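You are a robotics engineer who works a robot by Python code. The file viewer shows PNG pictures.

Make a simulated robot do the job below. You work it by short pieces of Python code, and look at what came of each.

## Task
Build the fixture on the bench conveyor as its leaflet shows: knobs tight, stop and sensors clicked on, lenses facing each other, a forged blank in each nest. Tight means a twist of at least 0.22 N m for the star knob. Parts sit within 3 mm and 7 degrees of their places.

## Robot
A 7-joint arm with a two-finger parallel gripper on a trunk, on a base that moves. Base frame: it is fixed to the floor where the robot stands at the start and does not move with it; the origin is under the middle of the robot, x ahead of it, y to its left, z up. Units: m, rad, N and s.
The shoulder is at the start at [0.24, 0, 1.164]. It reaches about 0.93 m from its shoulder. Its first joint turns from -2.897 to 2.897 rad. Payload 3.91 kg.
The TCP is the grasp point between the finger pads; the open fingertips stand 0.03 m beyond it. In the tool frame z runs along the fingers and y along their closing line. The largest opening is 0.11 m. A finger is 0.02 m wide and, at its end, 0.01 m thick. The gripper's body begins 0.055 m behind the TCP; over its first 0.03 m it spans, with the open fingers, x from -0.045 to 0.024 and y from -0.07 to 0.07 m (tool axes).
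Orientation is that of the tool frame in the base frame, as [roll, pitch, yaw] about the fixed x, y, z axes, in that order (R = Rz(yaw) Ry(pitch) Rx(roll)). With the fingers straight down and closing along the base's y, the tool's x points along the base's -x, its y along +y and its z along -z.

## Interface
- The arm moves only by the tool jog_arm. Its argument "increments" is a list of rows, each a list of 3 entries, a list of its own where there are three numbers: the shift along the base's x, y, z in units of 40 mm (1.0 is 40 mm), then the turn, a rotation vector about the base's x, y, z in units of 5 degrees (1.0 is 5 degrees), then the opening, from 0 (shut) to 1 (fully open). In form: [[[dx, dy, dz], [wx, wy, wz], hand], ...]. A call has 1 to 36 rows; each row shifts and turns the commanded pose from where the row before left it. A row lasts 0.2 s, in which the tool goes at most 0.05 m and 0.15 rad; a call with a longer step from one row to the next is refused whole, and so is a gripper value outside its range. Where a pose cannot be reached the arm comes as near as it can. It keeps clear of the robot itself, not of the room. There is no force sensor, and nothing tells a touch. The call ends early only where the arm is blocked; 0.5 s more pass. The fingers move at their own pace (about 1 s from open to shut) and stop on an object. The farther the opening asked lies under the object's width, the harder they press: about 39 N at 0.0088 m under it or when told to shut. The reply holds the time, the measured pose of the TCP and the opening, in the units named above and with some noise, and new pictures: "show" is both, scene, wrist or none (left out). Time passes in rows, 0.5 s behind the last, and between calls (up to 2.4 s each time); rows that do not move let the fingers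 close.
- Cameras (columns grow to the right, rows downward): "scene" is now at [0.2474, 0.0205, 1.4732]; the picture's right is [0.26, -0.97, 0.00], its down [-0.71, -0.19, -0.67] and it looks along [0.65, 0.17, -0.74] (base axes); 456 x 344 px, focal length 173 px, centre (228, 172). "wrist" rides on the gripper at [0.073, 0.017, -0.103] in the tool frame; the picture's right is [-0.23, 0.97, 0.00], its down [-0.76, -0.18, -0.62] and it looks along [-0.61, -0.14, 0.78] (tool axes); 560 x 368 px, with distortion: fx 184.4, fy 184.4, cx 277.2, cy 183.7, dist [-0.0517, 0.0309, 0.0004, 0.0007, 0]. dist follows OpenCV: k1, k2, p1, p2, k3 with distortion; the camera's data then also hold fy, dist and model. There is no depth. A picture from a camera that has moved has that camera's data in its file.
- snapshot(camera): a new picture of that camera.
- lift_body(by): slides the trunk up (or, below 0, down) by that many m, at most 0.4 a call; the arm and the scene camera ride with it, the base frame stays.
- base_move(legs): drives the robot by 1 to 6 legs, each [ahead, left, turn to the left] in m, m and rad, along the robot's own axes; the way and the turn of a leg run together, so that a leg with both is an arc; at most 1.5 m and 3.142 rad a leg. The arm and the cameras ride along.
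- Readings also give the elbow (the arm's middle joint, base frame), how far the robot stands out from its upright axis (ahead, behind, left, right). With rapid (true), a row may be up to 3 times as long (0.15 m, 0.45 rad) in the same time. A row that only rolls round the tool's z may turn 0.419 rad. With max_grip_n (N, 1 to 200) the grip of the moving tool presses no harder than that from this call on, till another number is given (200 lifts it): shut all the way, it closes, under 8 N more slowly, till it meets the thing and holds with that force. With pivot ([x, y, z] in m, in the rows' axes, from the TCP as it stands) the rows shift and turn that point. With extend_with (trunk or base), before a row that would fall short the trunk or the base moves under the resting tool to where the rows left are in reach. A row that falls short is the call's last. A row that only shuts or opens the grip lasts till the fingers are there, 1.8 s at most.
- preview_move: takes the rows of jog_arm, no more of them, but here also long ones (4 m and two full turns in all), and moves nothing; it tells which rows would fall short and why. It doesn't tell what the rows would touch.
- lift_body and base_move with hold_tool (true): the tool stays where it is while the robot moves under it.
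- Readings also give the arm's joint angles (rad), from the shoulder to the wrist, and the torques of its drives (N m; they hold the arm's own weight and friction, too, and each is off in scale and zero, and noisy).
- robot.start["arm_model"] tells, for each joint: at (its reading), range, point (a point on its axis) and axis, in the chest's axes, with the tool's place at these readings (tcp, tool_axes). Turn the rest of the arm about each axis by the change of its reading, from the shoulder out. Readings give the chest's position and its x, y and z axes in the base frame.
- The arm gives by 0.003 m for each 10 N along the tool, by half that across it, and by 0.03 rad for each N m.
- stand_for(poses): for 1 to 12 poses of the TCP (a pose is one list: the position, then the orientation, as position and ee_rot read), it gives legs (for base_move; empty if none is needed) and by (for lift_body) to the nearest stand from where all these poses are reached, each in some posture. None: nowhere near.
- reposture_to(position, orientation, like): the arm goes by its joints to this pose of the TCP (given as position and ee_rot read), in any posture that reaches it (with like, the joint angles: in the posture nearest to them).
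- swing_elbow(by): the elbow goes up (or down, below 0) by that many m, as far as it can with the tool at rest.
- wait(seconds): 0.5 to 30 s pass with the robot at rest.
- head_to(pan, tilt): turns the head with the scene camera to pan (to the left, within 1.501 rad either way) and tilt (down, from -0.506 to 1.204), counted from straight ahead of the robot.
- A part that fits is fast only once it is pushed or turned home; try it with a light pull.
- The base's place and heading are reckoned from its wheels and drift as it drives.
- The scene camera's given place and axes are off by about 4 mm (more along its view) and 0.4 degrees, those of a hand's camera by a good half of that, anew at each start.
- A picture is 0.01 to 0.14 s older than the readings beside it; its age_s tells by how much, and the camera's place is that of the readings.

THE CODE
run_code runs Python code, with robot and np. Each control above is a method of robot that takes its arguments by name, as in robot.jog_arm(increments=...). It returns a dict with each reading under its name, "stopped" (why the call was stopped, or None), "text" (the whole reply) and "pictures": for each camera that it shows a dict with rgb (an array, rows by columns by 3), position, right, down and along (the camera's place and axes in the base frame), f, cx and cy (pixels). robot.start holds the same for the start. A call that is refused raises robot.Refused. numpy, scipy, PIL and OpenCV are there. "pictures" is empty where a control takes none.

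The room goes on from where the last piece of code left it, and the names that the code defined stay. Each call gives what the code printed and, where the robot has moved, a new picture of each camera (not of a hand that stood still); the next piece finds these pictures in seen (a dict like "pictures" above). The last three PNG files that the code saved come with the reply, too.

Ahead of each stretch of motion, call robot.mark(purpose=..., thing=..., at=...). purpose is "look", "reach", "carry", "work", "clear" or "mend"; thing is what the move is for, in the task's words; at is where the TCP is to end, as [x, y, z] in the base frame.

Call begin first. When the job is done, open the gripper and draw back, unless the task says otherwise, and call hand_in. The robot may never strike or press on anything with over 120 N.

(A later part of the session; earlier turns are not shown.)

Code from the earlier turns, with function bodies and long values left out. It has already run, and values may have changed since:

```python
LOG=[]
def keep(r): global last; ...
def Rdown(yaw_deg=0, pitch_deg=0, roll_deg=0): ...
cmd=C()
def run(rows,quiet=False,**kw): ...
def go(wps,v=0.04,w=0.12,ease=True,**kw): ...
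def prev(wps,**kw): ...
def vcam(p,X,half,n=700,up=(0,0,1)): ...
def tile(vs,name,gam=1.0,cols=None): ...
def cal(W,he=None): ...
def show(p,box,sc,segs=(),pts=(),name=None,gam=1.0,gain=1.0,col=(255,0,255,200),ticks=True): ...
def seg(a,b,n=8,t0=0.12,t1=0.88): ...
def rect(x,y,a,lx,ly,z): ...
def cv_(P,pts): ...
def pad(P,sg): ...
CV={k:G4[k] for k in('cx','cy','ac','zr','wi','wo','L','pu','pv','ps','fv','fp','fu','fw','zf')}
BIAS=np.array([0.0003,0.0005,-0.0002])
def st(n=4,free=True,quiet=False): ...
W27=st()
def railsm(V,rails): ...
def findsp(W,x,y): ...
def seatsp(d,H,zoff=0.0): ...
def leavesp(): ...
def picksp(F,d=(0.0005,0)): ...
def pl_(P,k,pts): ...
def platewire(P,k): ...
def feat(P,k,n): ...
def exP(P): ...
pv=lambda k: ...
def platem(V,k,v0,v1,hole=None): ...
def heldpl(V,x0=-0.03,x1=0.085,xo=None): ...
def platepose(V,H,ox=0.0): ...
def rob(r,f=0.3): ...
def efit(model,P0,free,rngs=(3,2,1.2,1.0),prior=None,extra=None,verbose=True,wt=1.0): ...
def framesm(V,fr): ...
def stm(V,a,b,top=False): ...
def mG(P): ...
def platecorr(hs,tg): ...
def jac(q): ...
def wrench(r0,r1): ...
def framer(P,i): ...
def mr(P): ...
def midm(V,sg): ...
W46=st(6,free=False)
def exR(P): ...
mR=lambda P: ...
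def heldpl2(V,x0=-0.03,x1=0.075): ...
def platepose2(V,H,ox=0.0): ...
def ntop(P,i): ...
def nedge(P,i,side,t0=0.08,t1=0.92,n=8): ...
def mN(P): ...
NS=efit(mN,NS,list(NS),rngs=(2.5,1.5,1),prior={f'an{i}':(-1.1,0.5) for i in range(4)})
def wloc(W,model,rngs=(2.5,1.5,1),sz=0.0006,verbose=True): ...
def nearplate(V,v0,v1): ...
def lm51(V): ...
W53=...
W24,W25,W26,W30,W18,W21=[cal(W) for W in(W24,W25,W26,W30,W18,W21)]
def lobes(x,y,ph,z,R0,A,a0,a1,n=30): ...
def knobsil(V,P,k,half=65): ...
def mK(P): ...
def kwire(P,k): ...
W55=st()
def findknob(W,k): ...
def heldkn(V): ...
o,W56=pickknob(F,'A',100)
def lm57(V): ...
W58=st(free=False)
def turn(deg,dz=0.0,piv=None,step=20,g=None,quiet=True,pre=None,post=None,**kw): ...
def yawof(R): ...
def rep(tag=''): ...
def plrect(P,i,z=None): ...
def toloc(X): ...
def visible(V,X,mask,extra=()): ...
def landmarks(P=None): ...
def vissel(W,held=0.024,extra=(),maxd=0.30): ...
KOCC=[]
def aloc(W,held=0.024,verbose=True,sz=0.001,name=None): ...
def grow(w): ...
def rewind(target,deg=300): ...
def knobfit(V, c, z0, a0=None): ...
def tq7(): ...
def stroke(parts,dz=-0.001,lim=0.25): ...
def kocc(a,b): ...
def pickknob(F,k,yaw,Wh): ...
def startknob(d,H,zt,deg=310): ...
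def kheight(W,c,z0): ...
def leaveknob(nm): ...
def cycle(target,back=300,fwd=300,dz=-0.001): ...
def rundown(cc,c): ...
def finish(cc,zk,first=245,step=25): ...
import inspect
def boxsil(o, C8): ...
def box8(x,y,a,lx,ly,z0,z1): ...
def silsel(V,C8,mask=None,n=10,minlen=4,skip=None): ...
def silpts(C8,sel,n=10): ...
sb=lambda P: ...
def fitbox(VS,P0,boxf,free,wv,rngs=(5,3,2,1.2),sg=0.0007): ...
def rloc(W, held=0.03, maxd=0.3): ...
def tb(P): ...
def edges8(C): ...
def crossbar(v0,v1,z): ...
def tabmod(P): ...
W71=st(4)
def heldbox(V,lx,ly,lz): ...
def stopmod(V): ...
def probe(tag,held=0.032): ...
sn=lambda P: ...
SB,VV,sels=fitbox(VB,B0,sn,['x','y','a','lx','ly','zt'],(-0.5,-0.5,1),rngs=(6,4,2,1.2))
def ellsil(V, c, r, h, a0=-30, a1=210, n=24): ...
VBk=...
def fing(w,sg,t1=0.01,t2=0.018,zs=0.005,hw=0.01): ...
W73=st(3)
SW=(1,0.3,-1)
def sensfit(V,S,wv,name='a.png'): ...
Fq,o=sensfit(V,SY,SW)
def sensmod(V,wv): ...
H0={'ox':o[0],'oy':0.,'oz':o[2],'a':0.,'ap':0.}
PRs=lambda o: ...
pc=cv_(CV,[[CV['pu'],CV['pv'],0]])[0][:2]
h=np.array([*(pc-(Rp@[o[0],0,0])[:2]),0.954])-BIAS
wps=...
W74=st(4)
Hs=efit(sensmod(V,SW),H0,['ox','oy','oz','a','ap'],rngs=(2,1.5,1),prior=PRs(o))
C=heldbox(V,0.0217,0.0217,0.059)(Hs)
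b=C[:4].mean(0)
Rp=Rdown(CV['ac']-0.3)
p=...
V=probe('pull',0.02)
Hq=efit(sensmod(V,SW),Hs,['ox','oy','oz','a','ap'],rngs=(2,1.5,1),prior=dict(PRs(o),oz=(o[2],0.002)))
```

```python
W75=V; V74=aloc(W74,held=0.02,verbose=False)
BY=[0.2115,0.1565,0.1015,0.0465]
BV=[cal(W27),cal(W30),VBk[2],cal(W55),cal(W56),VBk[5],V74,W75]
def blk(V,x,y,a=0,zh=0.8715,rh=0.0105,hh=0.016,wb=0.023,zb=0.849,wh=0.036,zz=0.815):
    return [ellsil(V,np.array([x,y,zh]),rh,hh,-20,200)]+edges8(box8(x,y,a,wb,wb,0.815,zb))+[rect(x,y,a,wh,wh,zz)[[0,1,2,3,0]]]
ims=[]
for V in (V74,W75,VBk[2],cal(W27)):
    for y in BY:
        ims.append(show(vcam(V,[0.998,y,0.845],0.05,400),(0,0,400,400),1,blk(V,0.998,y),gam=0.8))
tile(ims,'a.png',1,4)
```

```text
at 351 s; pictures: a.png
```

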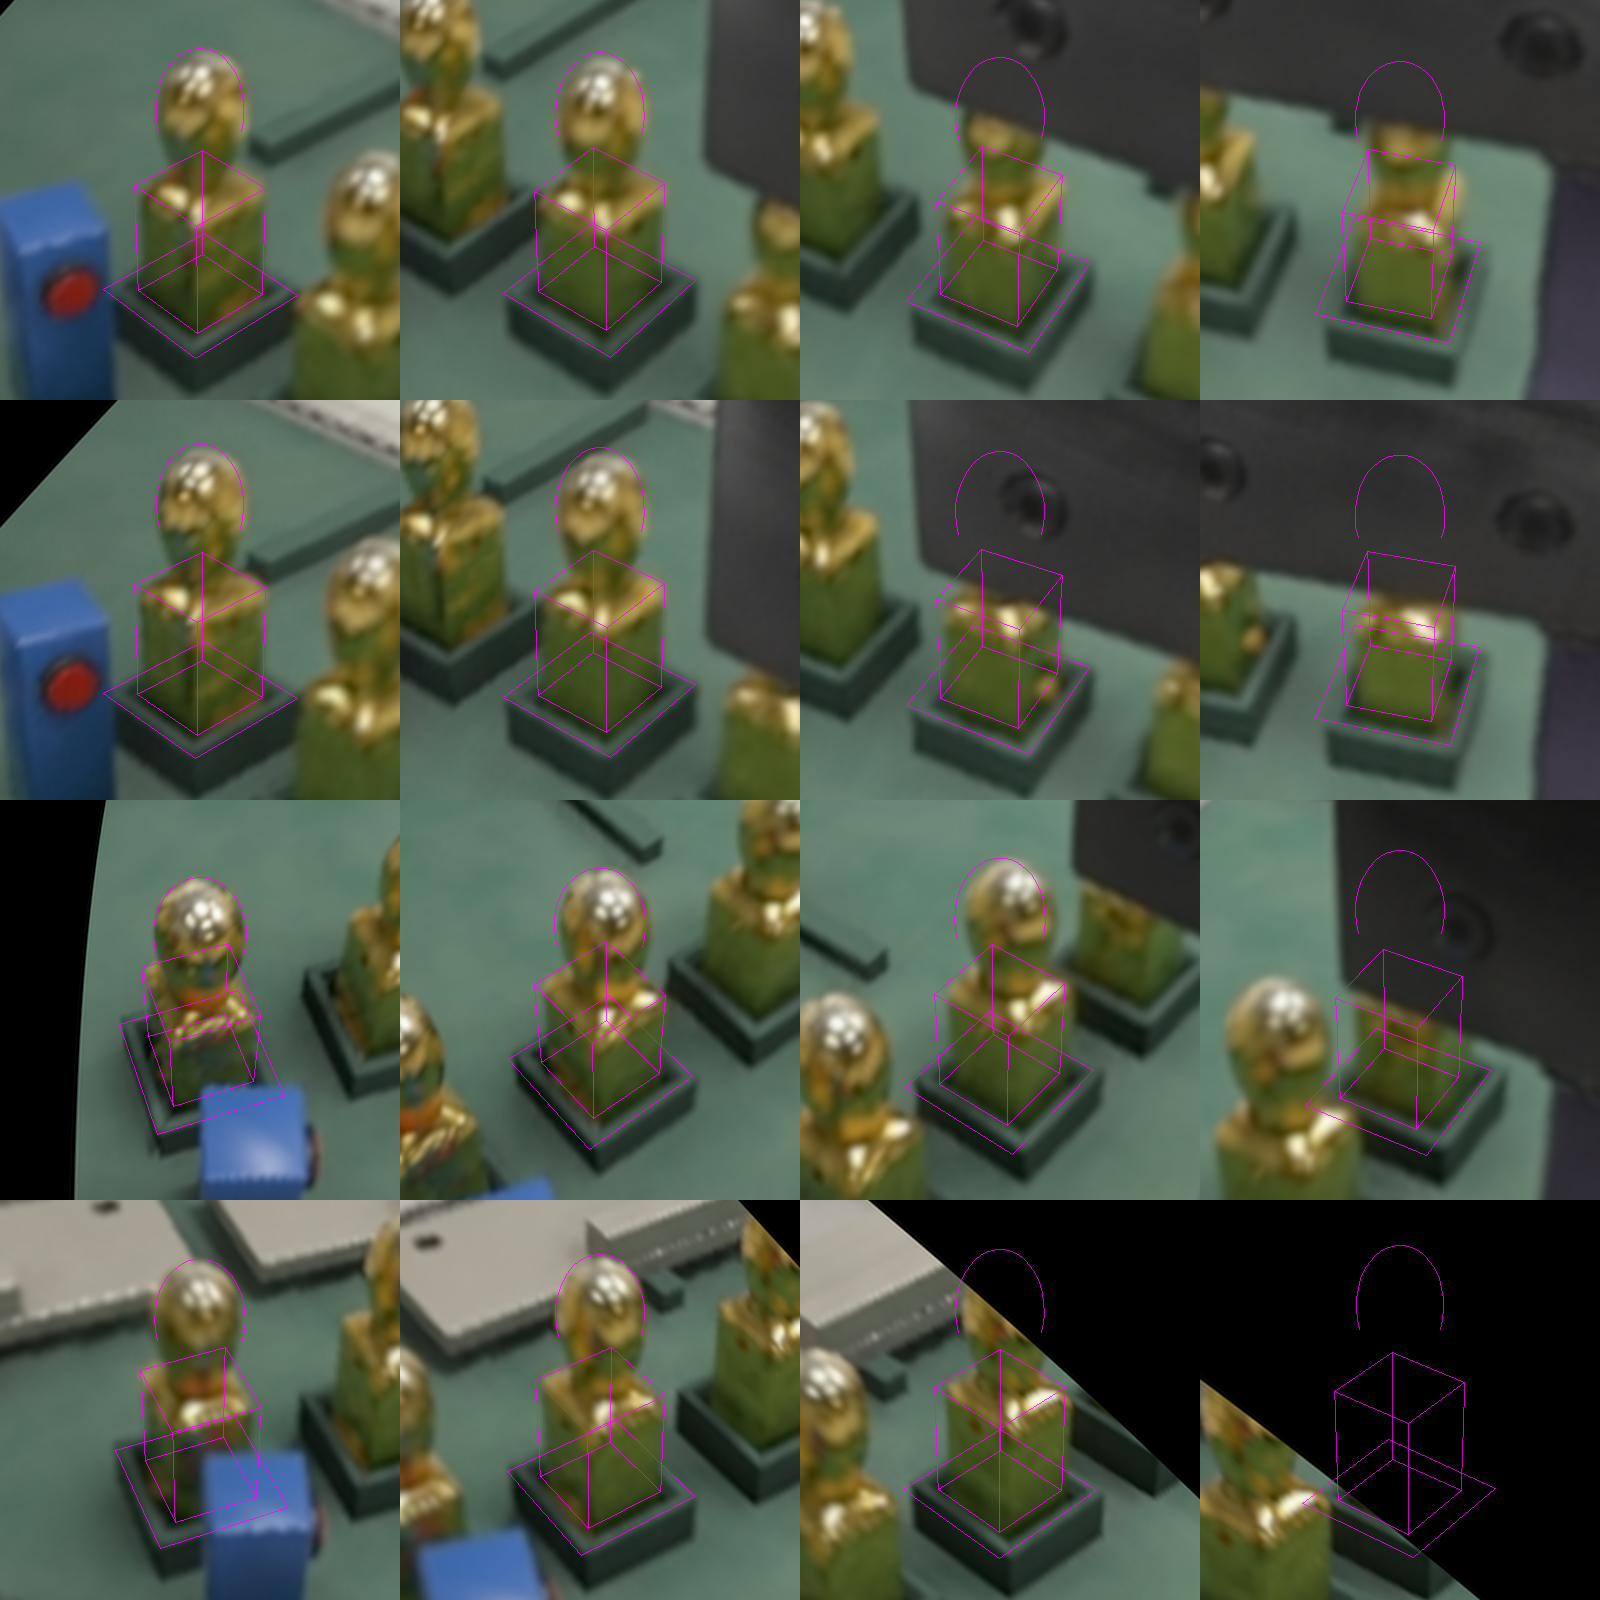

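```python
KOCC+= [(-0.028,0.028,-0.241,-0.223,0.8615,0.901),(0.059,0.081,-0.211,-0.189,0.8615,0.921)]
robot.mark(purpose='clear',thing='yellow sensor',at=[float(p[0]),float(p[1]),0.962])
run([[[0,0,-0.0018/0.04],[0,0,0],0.0],grow(0.032)],quiet=True)
go([([*p,0.961],None,0.032)],v=0.02,quiet=True)
e1=np.array([np.cos(np.radians(SB['a'])),np.sin(np.radians(SB['a'])),0])
tg=np.array([SB['x'],SB['y'],0.872])-BIAS; Rg=Rdown(SB['a']+90)
robot.mark(purpose='reach',thing='blue sensor',at=tg.tolist())
hv=tg-0.0005*e1; hv[2]=0.923
wps=[([0.885,0.005,0.968],Rdown(8),0.03),([0.945,0.19,0.955],Rdown(66),0.029),([hv[0],hv[1],0.94],Rg),(hv,Rg,None,0.018)]
go(wps,v=0.045); W76=st(4); V=W76
BWv=(-0.5,-0.5,1)
Fq,o=sensfit(V,SB,BWv)
show(V,(170,50,370,230),6,edges8(sn(Fq))+blk(V,0.998,0.211),name='a.png',gam=0.8)
```

```text
t 356.2 pos [0.9545 0.2145 0.9233] err mm [1.3 0.1 0.3] rot err deg [-0.28  0.06 -0.01] open 0.0297
   q [0.89, 1.447, -1.573, 1.845, 1.45, -1.606, -0.291] tq [-0.77, 13.25, 9.69, 1.09, -0.01, 0.02, 0.13] elb [0.7168, -0.0566, 1.1201] chz 1.1656
est [0.9538 0.2144 0.923 ] cam-cmd [ 0.3 -0.9  0. ] read-cmd [1.3 0.1 0.3] rot [-0.29  0.12  0.02]
rms 0.16 n 57 | x 0.9549(0.1), y 0.2160(0.1), a -19.30(0.40)
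in tool [-2.2 -0.6 63.2] yaw 71.10847374317238
at 356 s; pictures: scene, wrist, a.png
```

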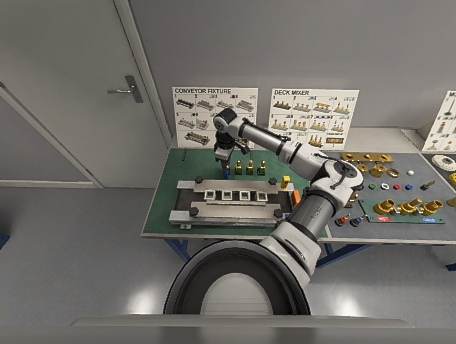

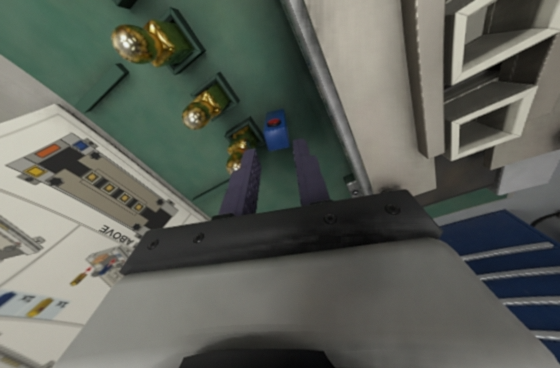

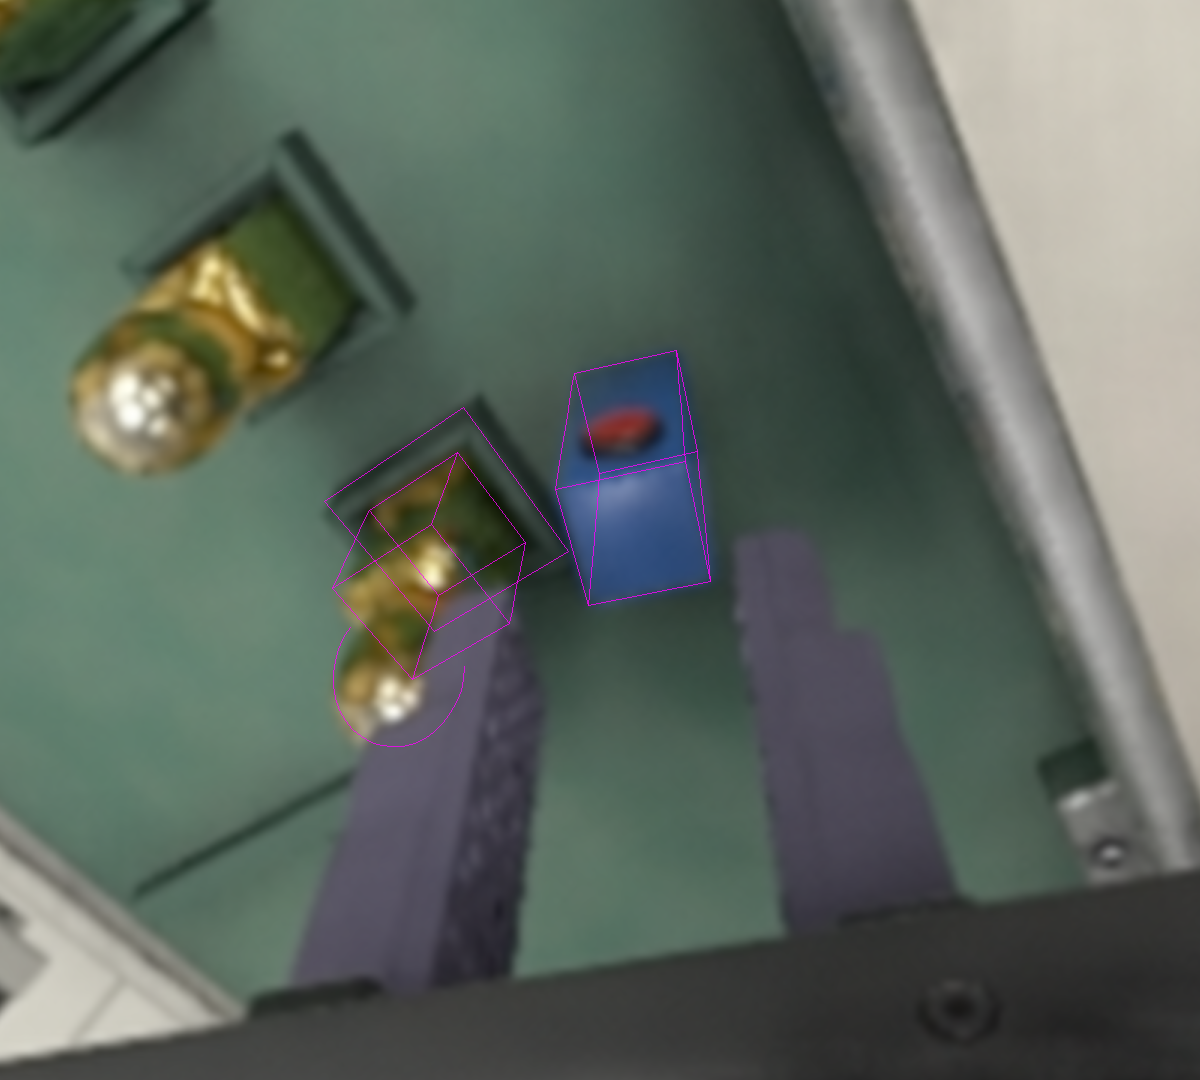

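```python
e2=np.array([-e1[1],e1[0],0]); t2=cmd.p+0.0016*e2; t2[2]=0.872
go([([t2[0],t2[1],0.905],None),(t2,None)],v=0.012); W77=st(3); V=W77
Fq,o=sensfit(V,Fq,BWv)
show(V,(170,50,370,230),6,edges8(sn(Fq))+blk(V,0.998,0.211),name='a.png',gam=0.8)
```

```text
t 357.8 pos [0.9532 0.2159 0.8734] err mm [-0.5 -0.   1.4] rot err deg [-0.17  0.02 -0.01] open 0.0297
   q [0.885, 1.391, -1.653, 1.817, 1.375, -1.539, -0.298] tq [-1.32, 13.37, 9.57, 1.53, -0.04, -0.08, 0.12] elb [0.7143, -0.0522, 1.0961] chz 1.1647
est [0.9539 0.2163 0.8726] cam-cmd [0.9 0.6 0.7] read-cmd [-0.5 -0.   1.4] rot [-0.22 -0.   -0.05]
rms 0.16 n 34 | x 0.9543(0.1), y 0.2159(0.1), a -19.41(0.45)
in tool [ 0.2 -0.5 12.7] yaw 71.04633086260479
at 358 s; pictures: scene, wrist, a.png
```

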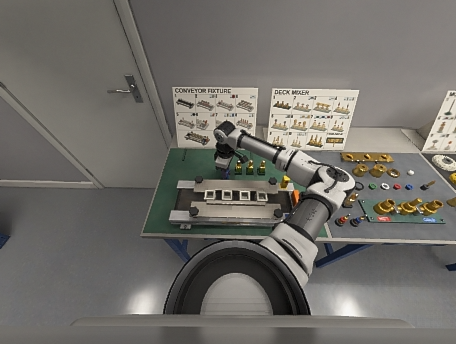

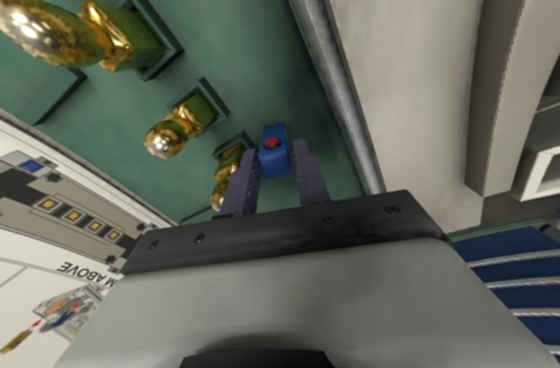

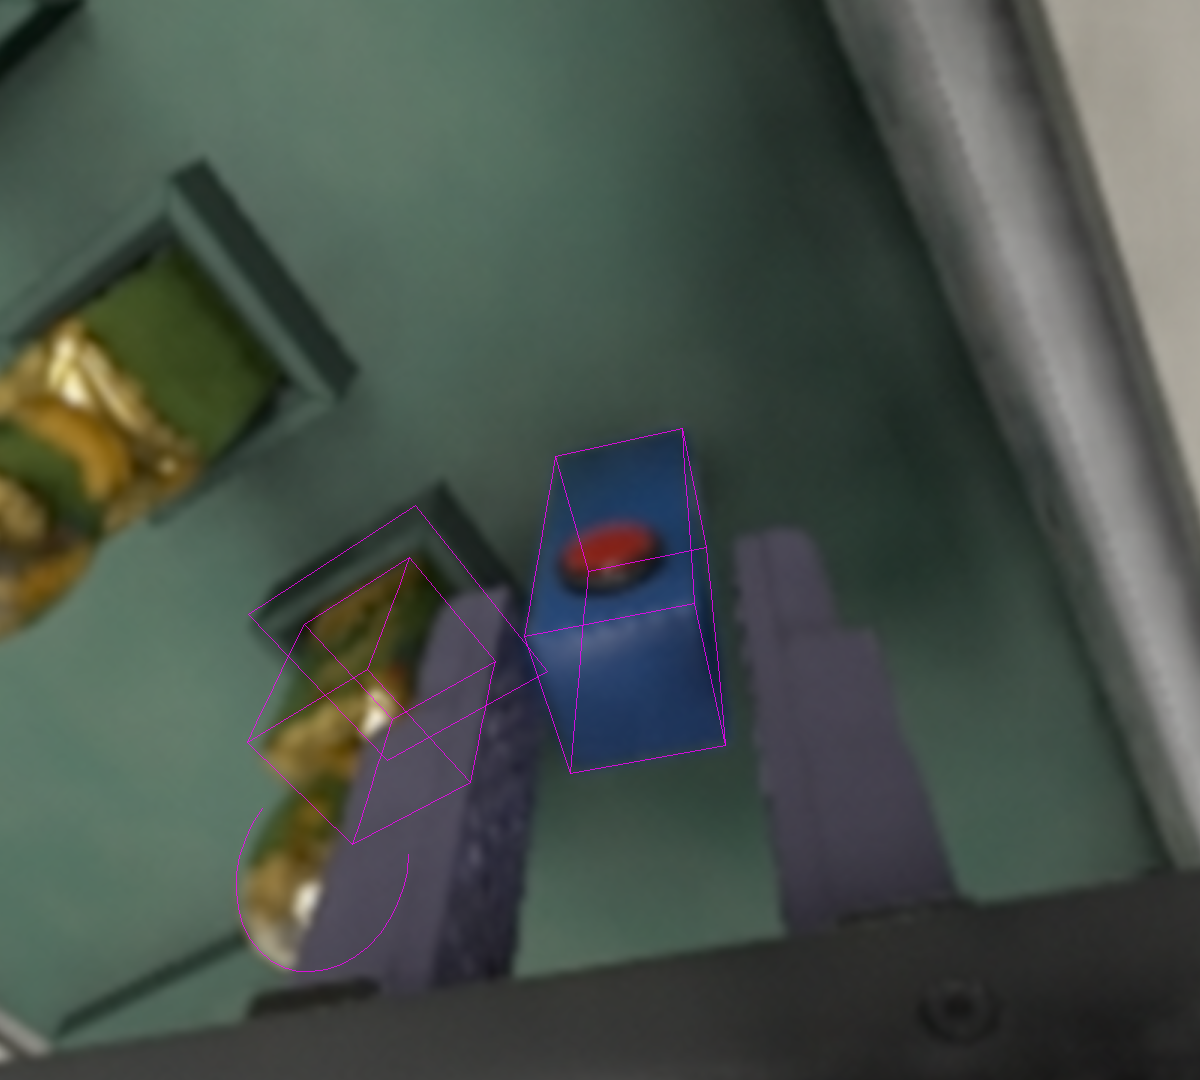

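```python
H0={'ox':o[0],'oy':0.,'oz':o[2],'a':0.,'ap':0.}
pc=cv_(CV,[[-CV['pu'],CV['pv'],0]])[0][:2]; Rp=Rdown(CV['ac']+180)
p=cmd.p.copy(); h=np.array([*(pc-(Rp@[o[0],0,0])[:2]),0.956])-BIAS
wps=[([p[0],p[1],0.935],None,None,0.025),([0.935,0.195,0.985],Rdown(82)),([0.90,0.16,0.993],Rdown(98)),([0.745,-0.008,0.992],Rdown(173)),([h[0],h[1],0.982],Rp),(h,Rp,None,0.018)]
r=prev(wps)
if 'every row is in reach' in r['text']:
    run([grow(0.0)],quiet=True); print('open',last['opening'])
    robot.mark(purpose='carry',thing='blue sensor',at=[float(pc[0]),float(pc[1]),0.933])
    go(wps,v=0.045,w=0.14); W78=st(4); r_free=last
    V=aloc(W78,held=0.02,name='b.png')
    Hs=efit(sensmod(V,BWv),H0,['ox','oy','oz','a','ap'],rngs=(2,1.5,1),prior=PRs(o)); print(Hs['_res'])
    C=heldbox(V,0.0217,0.0217,0.059)(Hs); b=C[:4].mean(0); print('bottom centre',b,'peg',pc,'diff',((pc-b[:2])*1e3).round(2),'yaw',yawof(V['tR']),CV['ac'])
    show(V,(190,70,370,230),6,[m[1] for m in sensmod(V,BWv)(Hs)]+[pad(CV,-1)[[0,1,2,3,0]]],name='a.png',gam=0.8)
```

```text
every row is in reach
open 0.0209
t 362.8 pos [ 0.7354 -0.0251  0.9567] err mm [ 1.7 -1.5  0.5] rot err deg [-0.03  0.29  0.02] open 0.0209
   q [1.841, 1.487, -1.527, 2.32, 1.541, -1.665, -2.653] tq [-1.31, 10.47, 8.6, 0.31, -0.02, 0.03, 0.13] elb [0.4026, -0.1542, 1.1284] chz 1.1591
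est [ 0.7346 -0.0247  0.9564] cam-cmd [ 0.9 -2.8  0.3] read-cmd [ 1.7 -1.5  0.5] rot [0.01 0.3  0.11]
  aloc n 18 18 mad 0.10 tcp [ 0.7365 -0.0245  0.956 ] -cmd [ 2.8 -0.9 -0.2]
rms 0.25 n 41 | ox 0.0003(0.2), oy 0.0000(0.1), oz 0.0130(0.3), a 0.01(0.28), ap 0.08(0.26)
[-0.06, 0.37, 0.11, 0.2, -0.53]
bottom centre [ 0.7364 -0.0245  0.884 ] peg [ 0.7342 -0.0231] diff [-2.16  1.38] yaw 179.00032399177178 -1.1043878372650535
at 363 s; pictures: scene, wrist, b.png, a.png
```

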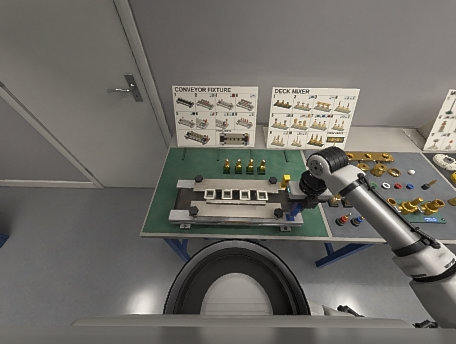

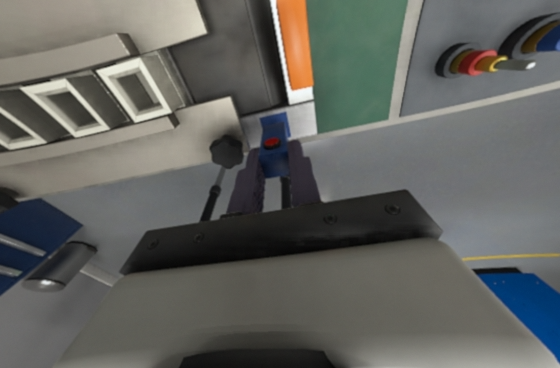

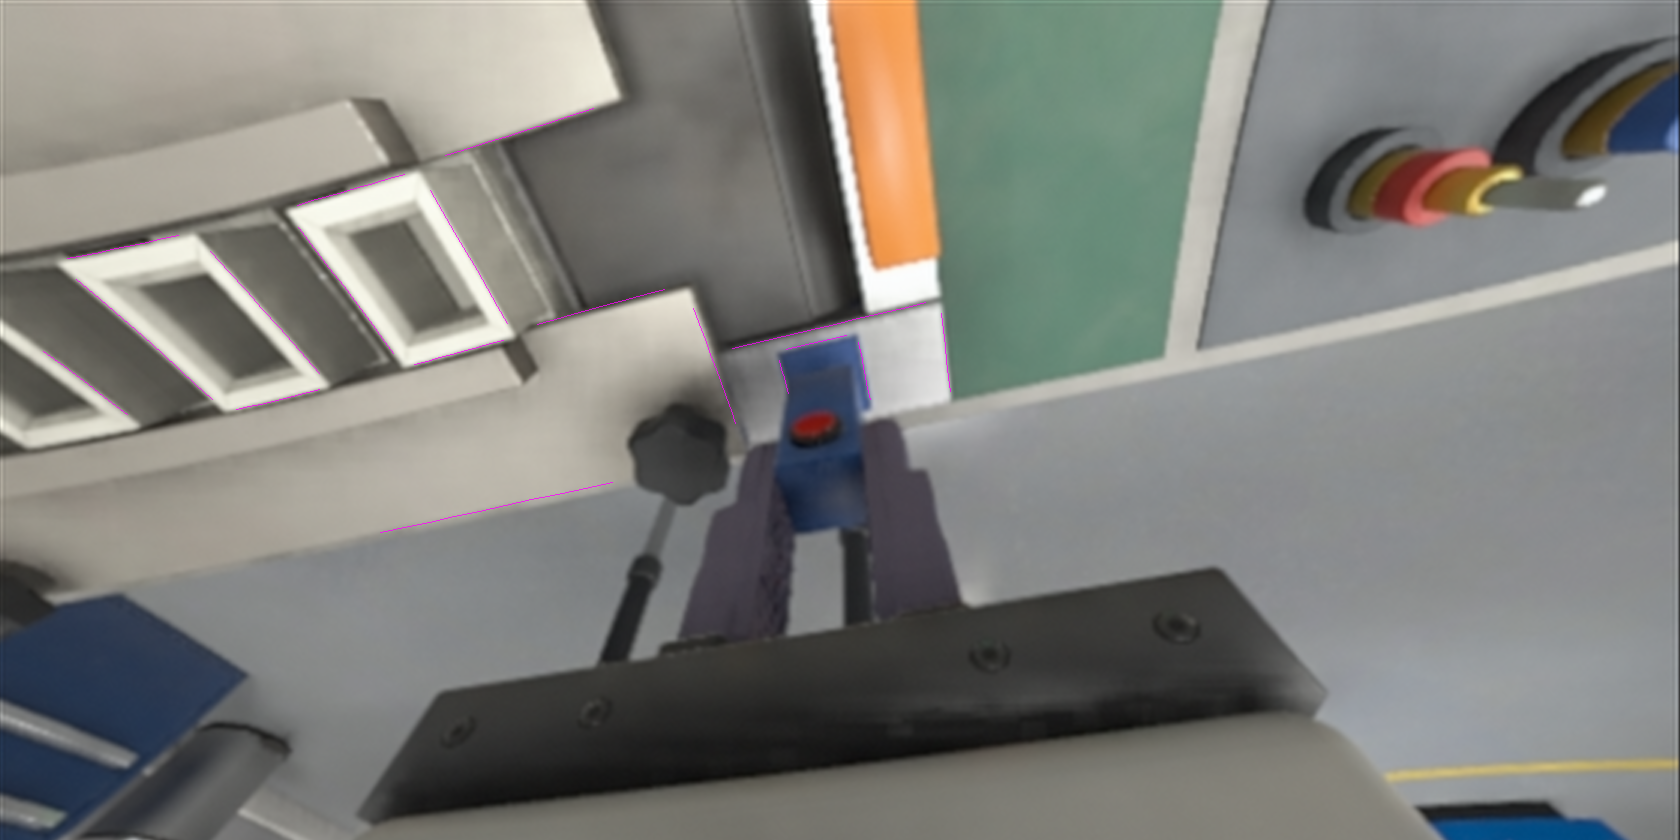

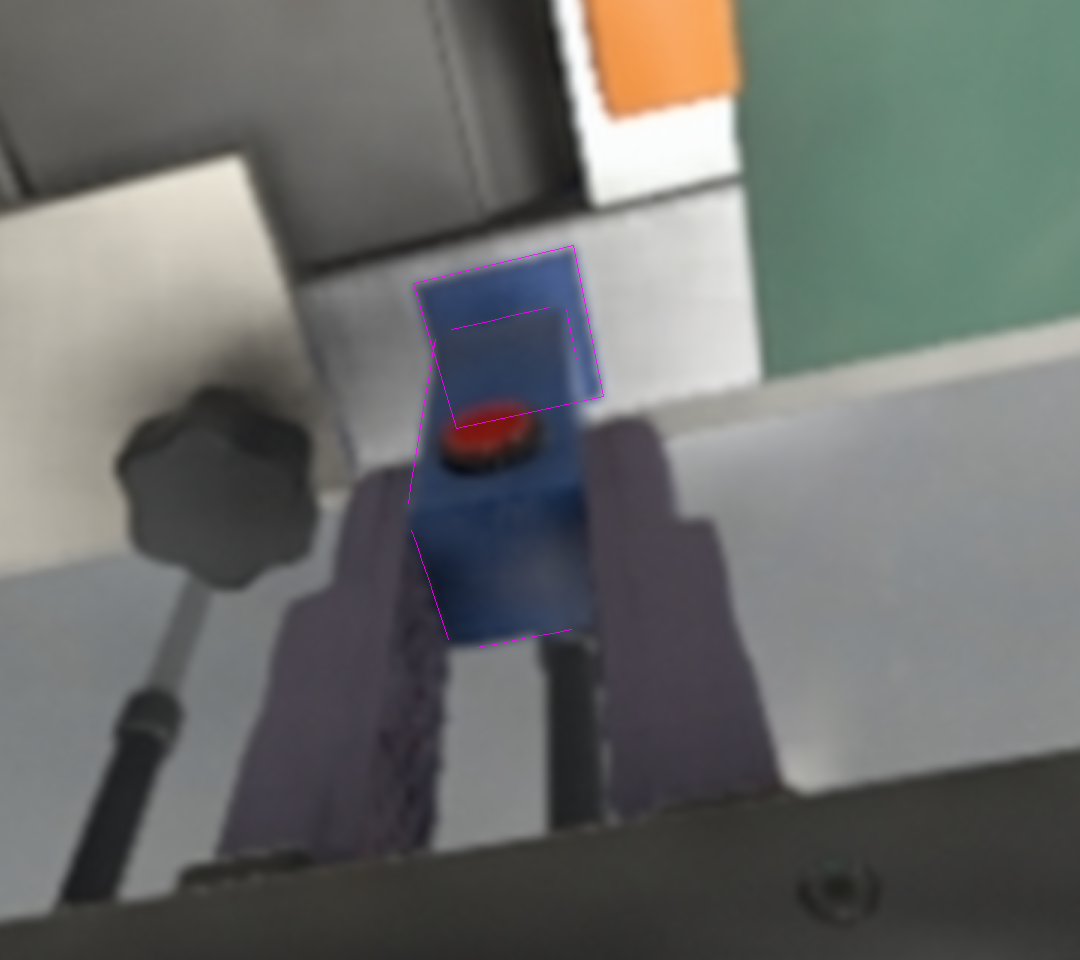

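```python
p=cmd.p[:2]+0.8*(pc-b[:2])
go([([*p,0.9515],None)],v=0.003,quiet=True)
V=probe('tip',0.02); C=heldbox(V,0.0217,0.0217,0.059)(Hs); b=C[:4].mean(0); dd=pc-b[:2]; print('diff',(dd*1e3).round(2),b)
if np.abs(dd).max()<0.0015:
    p=p+0.7*dd
    go([([*p,0.9485],None),([*p,0.9328],None)],v=0.005,quiet=True)
    V=probe('seat',0.02); Hq=efit(sensmod(V,BWv),Hs,['ox','oy','oz','a','ap'],rngs=(2,1.5,1),prior=PRs(o))
    if V['tp'][2]<0.9365:
        robot.mark(purpose='work',thing='blue sensor',at=[float(pc[0]),float(pc[1]),0.933])
        go([([*p,0.920],None)],v=0.004,quiet=True)
        V=probe('press',0.02); Hq=efit(sensmod(V,BWv),Hs,['ox','oy','oz','a','ap'],rngs=(2,1.5,1),prior=dict(PRs(o),oz=(o[2],0.002)))
show(V,(190,70,370,230),6,[m[1] for m in sensmod(V,BWv)(Hs)]+[pad(CV,-1)[[0,1,2,3,0]]],name='a.png',gam=0.8); Vp=V
```

```text
tip t 363.5 yaw 178.9 tcp [ 0.7324 -0.0239  0.9524] err [ 0.5 -1.4  0.9] rot [-0.04  0.24  0.06] q7 -2.649 tq [-0.9, 10.19, 8.21, 0.5, -0.05, -0.01, 0.12] open 0.0209
  aloc n 19 16 mad 0.20 tcp [ 0.7328 -0.0229  0.9519] -cmd [ 0.8 -0.4  0.4]
   F [ 1.78  0.11  1.41  0.02  0.35 -0.01]
diff [ 1.39 -0.17] [ 0.7328 -0.0229  0.8799]
seat t 364.8 yaw 178.9 tcp [ 0.7328 -0.0237  0.9341] err [-0.2 -1.   1.3] rot [-0.03  0.24  0.04] q7 -2.656 tq [-1.54, 10.07, 8.75, 0.58, -0.39, 0.61, 0.11] open 0.0209
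  aloc n 15 15 mad 0.10 tcp [ 0.7342 -0.0232  0.9339] -cmd [ 1.2 -0.6  1.1]
   F [-0.08 -0.71  1.58  0.21  0.67 -0.02]
rms 0.21 n 41 | ox 0.0002(0.2), oy 0.0000(0.1), oz 0.0130(0.3), a -0.04(0.28), ap -0.15(0.25)
press t 366.0 yaw 178.9 tcp [ 0.7314 -0.0231  0.9332] err [-1.5 -0.5 13.2] rot [-0.01 -0.08  0.11] q7 -2.658 tq [-2.18, 5.72, -1.55, -1.4, -0.86, 1.01, 0.08] open 0.0209
  aloc n 15 15 mad 0.10 tcp [ 0.7331 -0.023   0.9327] -cmd [ 0.2 -0.4 12.7]
   F [-3.84  0.13 35.63  0.29  0.46 -0.05]
rms 0.21 n 40 | ox -0.0003(0.4), oy -0.0002(0.2), oz 0.0142(0.6), a 0.03(0.28), ap 0.31(0.32)
at 366 s; pictures: scene, wrist, a.png
```

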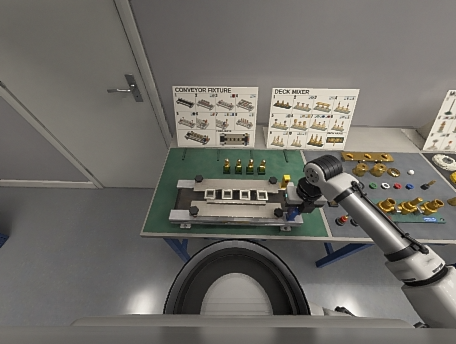

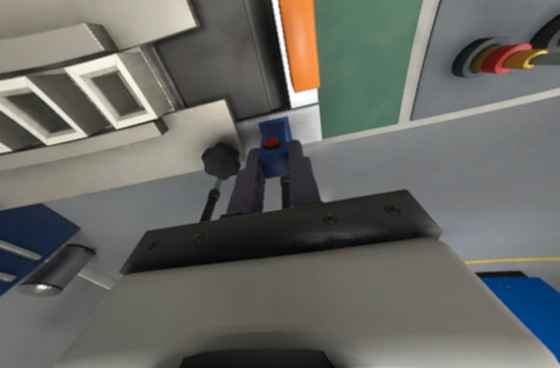

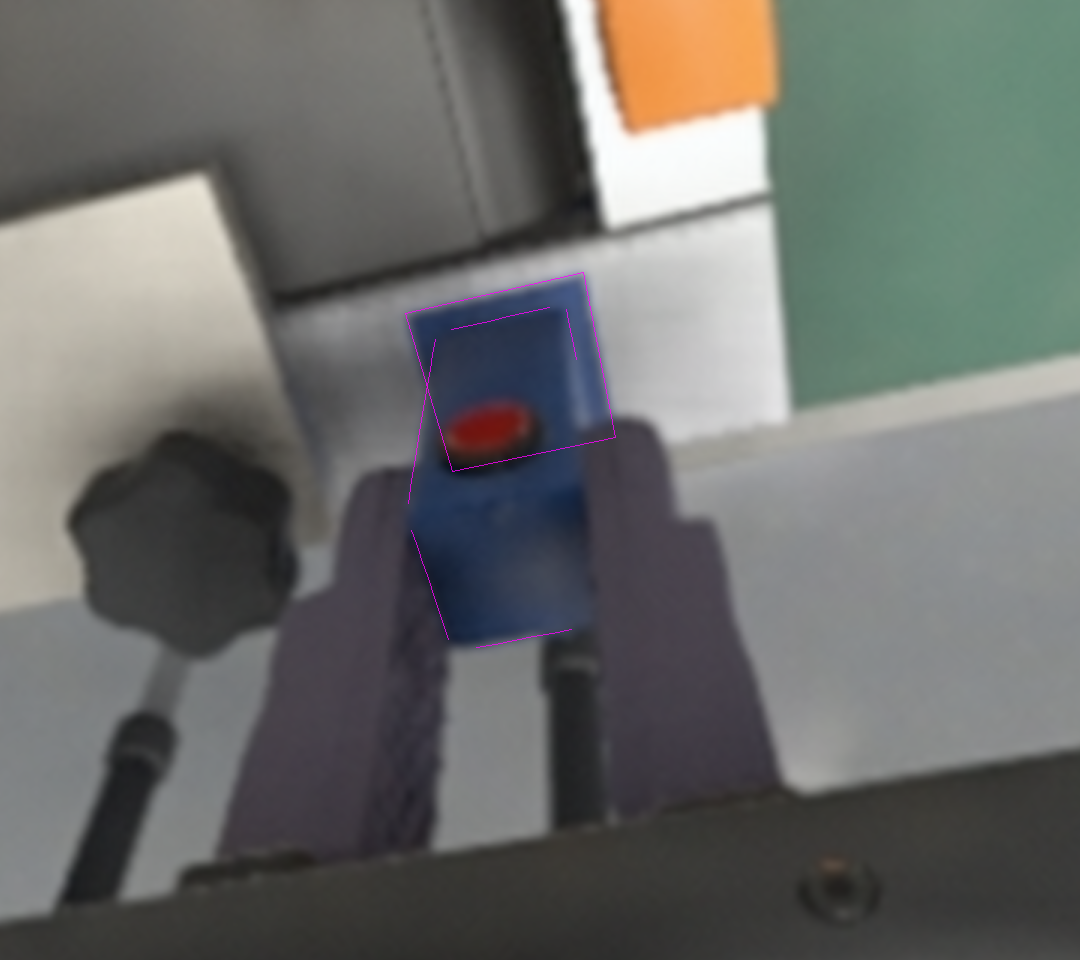

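```python
p=p+[-0.0003,0]
go([([*p,0.931],None,None,0.005),([*p,0.9342],None,None,0.0015)],quiet=True,ease=False)
V=probe('pull',0.02); Hq=efit(sensmod(V,BWv),Hs,['ox','oy','oz','a','ap'],rngs=(2,1.5,1),prior=dict(PRs(o),oz=(o[2],0.002)))
print(NS); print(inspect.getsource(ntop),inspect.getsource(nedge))
```

```text
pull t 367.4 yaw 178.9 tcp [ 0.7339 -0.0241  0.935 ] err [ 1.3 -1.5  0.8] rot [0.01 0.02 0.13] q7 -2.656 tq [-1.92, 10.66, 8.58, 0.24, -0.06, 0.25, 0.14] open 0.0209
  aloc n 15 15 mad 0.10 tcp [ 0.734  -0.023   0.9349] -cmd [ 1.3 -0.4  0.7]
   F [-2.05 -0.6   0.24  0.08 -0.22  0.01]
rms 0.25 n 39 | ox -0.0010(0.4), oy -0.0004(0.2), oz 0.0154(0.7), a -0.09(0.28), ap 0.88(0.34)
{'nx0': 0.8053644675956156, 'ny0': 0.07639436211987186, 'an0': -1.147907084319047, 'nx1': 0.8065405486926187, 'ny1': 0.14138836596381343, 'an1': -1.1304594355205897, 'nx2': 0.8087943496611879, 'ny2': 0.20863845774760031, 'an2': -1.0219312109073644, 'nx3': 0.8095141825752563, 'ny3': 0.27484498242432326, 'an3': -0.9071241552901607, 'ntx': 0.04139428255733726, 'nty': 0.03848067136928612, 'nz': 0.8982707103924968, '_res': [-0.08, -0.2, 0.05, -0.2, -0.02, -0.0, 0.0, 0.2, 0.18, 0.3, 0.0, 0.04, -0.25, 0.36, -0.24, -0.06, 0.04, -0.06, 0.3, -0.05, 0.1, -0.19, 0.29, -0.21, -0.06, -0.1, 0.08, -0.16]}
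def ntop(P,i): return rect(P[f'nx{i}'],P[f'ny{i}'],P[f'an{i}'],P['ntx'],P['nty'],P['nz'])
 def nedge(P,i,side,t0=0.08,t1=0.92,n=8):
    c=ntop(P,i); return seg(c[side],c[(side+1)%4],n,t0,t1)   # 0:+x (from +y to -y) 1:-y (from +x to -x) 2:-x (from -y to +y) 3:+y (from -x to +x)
at 367 s; pictures: scene, wrist
```

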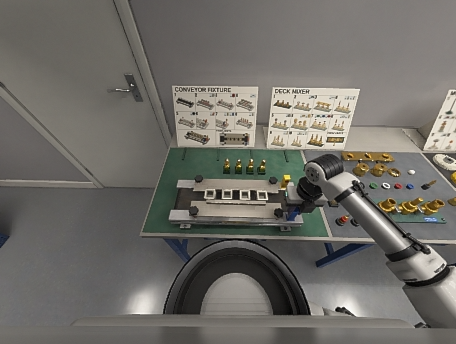

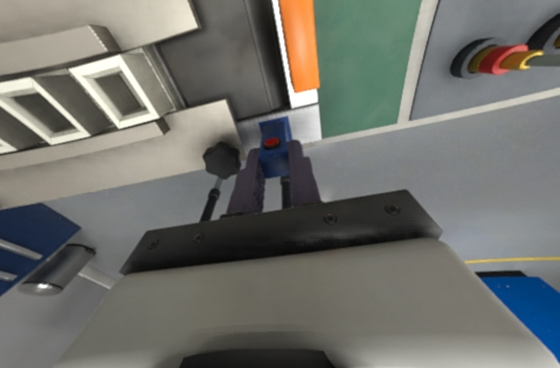

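```python
Vq=V
def lens(V):
    im=V['f32'] if 'f32' in V else V['rgb'].astype(float); s=im[130:160,255:290]; w=np.clip(s[...,0]-s[...,1:].max(-1)-20,0,None); yy,xx=np.mgrid[130:160,255:290]
    return (w*xx).sum()/w.sum(),(w*yy).sum()/w.sum()
for k,v in (('pre',W77),('hover',W78),('press',Vp),('pull',Vq)): print(k,np.round(lens(v),2))
ims=[show(v,(235,100,315,190),6,gam=0.6) for v in (W78,Vp,Vq)]
tile(ims,'a.png')
for r in LOG[-14:]:
    try: print(r['time_s'],r['position'],r['joint torques'],r['chest position'][2])
    except Exception as e: print(type(r),r if not isinstance(r,dict) else list(r)); break
```

```text
pre [271.17 141.66]
hover [271.17 141.45]
press [271.16 141.52]
pull [271.23 141.47]
347.6 [0.8741, -0.0273, 0.9566] [-1.56, 12.68, 9.66, 0.49, 0.09, 0.0, 0.04] 1.164
349.1 [0.8733, -0.0263, 0.9325] [-1.12, 12.25, 8.78, 0.72, 0.06, -0.07, 0.05] 1.1641
350.2 [0.8739, -0.0262, 0.9303] [-1.65, 6.17, -0.77, -1.13, -0.59, 0.57, 0.01] 1.1616
351.4 [0.8739, -0.0263, 0.9303] [-1.08, 13.98, 12.03, 1.08, 0.14, -0.16, 0.09] 1.1603
352.3 [0.874, -0.0263, 0.9306] [-1.04, 13.04, 9.4, 0.89, 0.05, -0.05, 0.08] 1.1605
353.2 [0.8739, -0.0276, 0.9614] [-1.26, 12.56, 9.49, 0.17, 0.04, -0.06, 0.07] 1.162
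356.2 [0.9545, 0.2145, 0.9233] [-0.77, 13.25, 9.69, 1.09, -0.01, 0.02, 0.13] 1.1656
357.8 [0.9532, 0.2159, 0.8734] [-1.32, 13.37, 9.57, 1.53, -0.04, -0.08, 0.12] 1.1647
358.6 [0.9532, 0.216, 0.8734] [-1.19, 13.23, 9.55, 1.34, 0.01, -0.08, 0.08] 1.1647
362.8 [0.7354, -0.0251, 0.9567] [-1.31, 10.47, 8.6, 0.31, -0.02, 0.03, 0.13] 1.1591
363.5 [0.7329, -0.0235, 0.9522] [-0.9, 10.19, 8.21, 0.5, -0.05, -0.01, 0.12] 1.1591
364.8 [0.7329, -0.0228, 0.9333] [-1.54, 10.07, 8.75, 0.58, -0.39, 0.61, 0.11] 1.1592
366.0 [0.7318, -0.0221, 0.9335] [-2.18, 5.72, -1.55, -1.4, -0.86, 1.01, 0.08] 1.1608
367.4 [0.7348, -0.0246, 0.935] [-1.92, 10.66, 8.58, 0.24, -0.06, 0.25, 0.14] 1.1592
at 367 s; pictures: a.png
```

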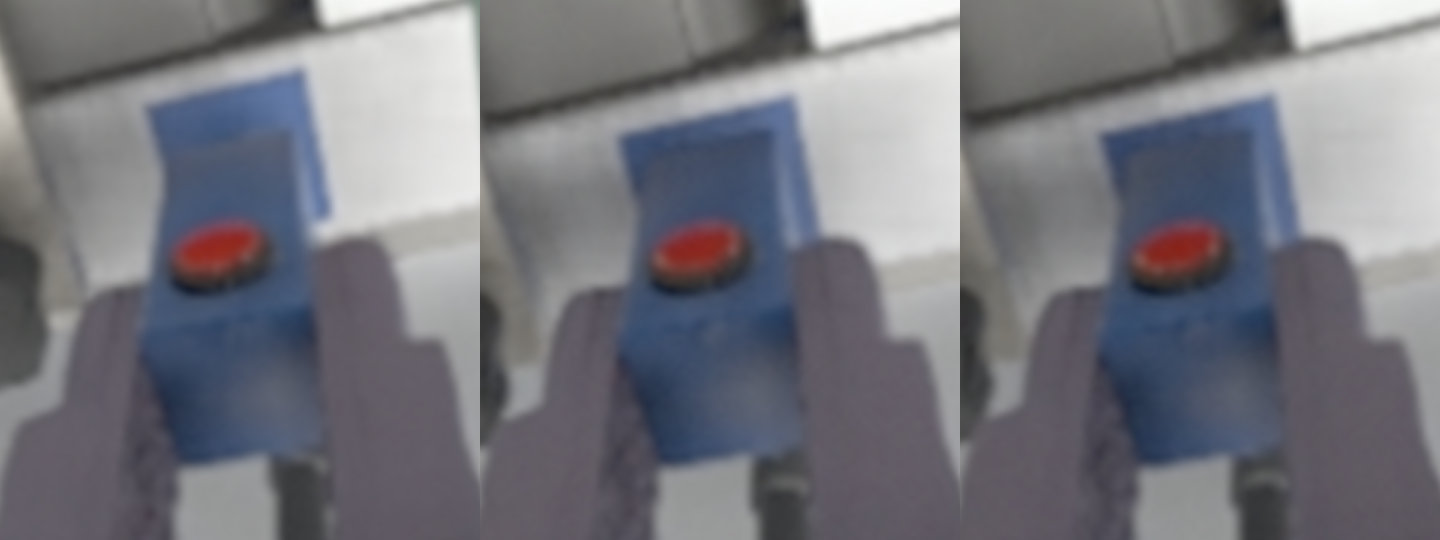

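```python
robot.mark(purpose='work',thing='blue sensor',at=[float(pc[0]),float(pc[1]),0.933])
go([([*p,0.9525],None)],v=0.008,quiet=True)
go([([*p,0.9335],None,None,0.005),([*p,0.921],None)],v=0.004,quiet=True)
V=probe('press',0.02); zs=V['tp'][2]; print(np.round(lens(V),2))
if zs<0.9335:
    p=p+[-0.0004,0]
    go([([*p,0.929],None,None,0.004),([*p,0.9315],None,None,0.0015),([*p,zs+0.0005],None,None,0.0008)],quiet=True,ease=False)
    V=probe('pull',0.02); print(np.round(lens(V),2))
```

```text
press t 370.2 yaw 178.9 tcp [ 0.7317 -0.0236  0.9335] err [-1.  -1.  12.5] rot [ 0.01 -0.06  0.13] q7 -2.66 tq [-0.56, 6.55, -0.89, -1.59, -1.01, 0.46, 0.03] open 0.0209
  aloc n 16 16 mad 0.10 tcp [ 0.7331 -0.0231  0.9328] -cmd [ 0.5 -0.5 11.8]
   F [ 0.49  2.76 33.05  0.12  0.94 -0.1 ]
[271.22 141.49]
pull t 371.6 yaw 178.9 tcp [ 0.7318 -0.0236  0.9336] err [-0.5 -1.   0.3] rot [-0.01  0.04  0.12] q7 -2.656 tq [-1.74, 10.88, 10.19, 0.75, -0.34, 0.5, 0.12] open 0.0209
  aloc n 16 16 mad 0.12 tcp [ 0.7332 -0.0231  0.9328] -cmd [ 1.  -0.4 -0.5]
   F [-0.69 -0.99 -3.41  0.28  0.42 -0.01]
[271.22 141.5 ]
at 372 s; pictures: scene, wrist
```

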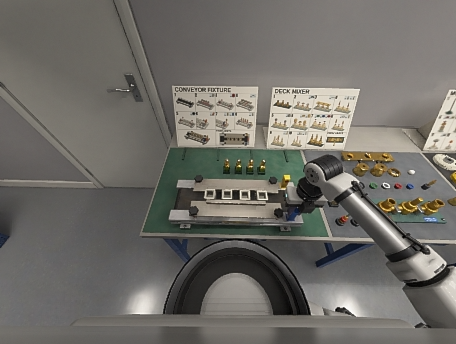

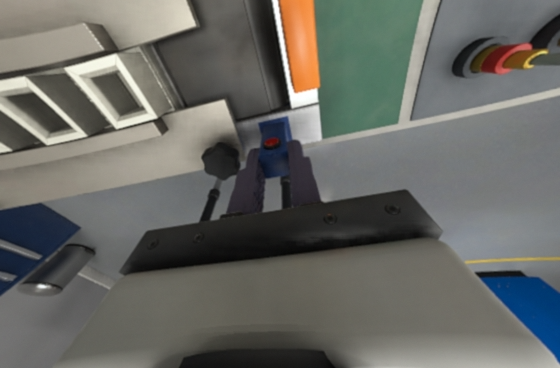

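```python
W79=V; KOCC.append((-0.081,-0.059,-0.211,-0.189,0.8615,0.921))
V76=aloc(cal(W76),held=0); V77=aloc(cal(W77),held=0); V71=aloc(W71,held=0.032); V78=aloc(W78,held=0.02)
ims=[vcam(V,[0.997,y,0.845],0.05,500) for V,y in((V76,0.156),(V76,0.10),(V77,0.156),(V77,0.10),(V74,0.211),(cal(W30),0.211))]
tile(ims,'a.png',0.8,3)
n=lambda i:np.array([NS[f'nx{i}'],NS[f'ny{i}'],0.885])
ims=[vcam(V,n(i),0.035,500) for V,i in((V71,0),(V78,0),(V78,1),(cal(W58),3),(cal(W46),2),(cal(W53),2))]
tile(ims,'b.png',0.8,3)
```

```text
aloc n 11 11 mad 0.30 tcp [0.9537 0.2142 0.9227] -cmd [ 0.6 -0.3 -0.3]
  aloc n 4 4 mad 0.17 tcp [0.9542 0.2165 0.8724] -cmd [0.5 0.5 0.4]
  aloc n 15 15 mad 0.20 tcp [ 0.8038 -0.0573  0.9267] -cmd [ 0.7 -0.4 -0.5]
  aloc n 17 17 mad 0.15 tcp [ 0.7364 -0.0244  0.956 ] -cmd [ 2.8 -0.8 -0.2]
at 372 s; pictures: a.png, b.png
```

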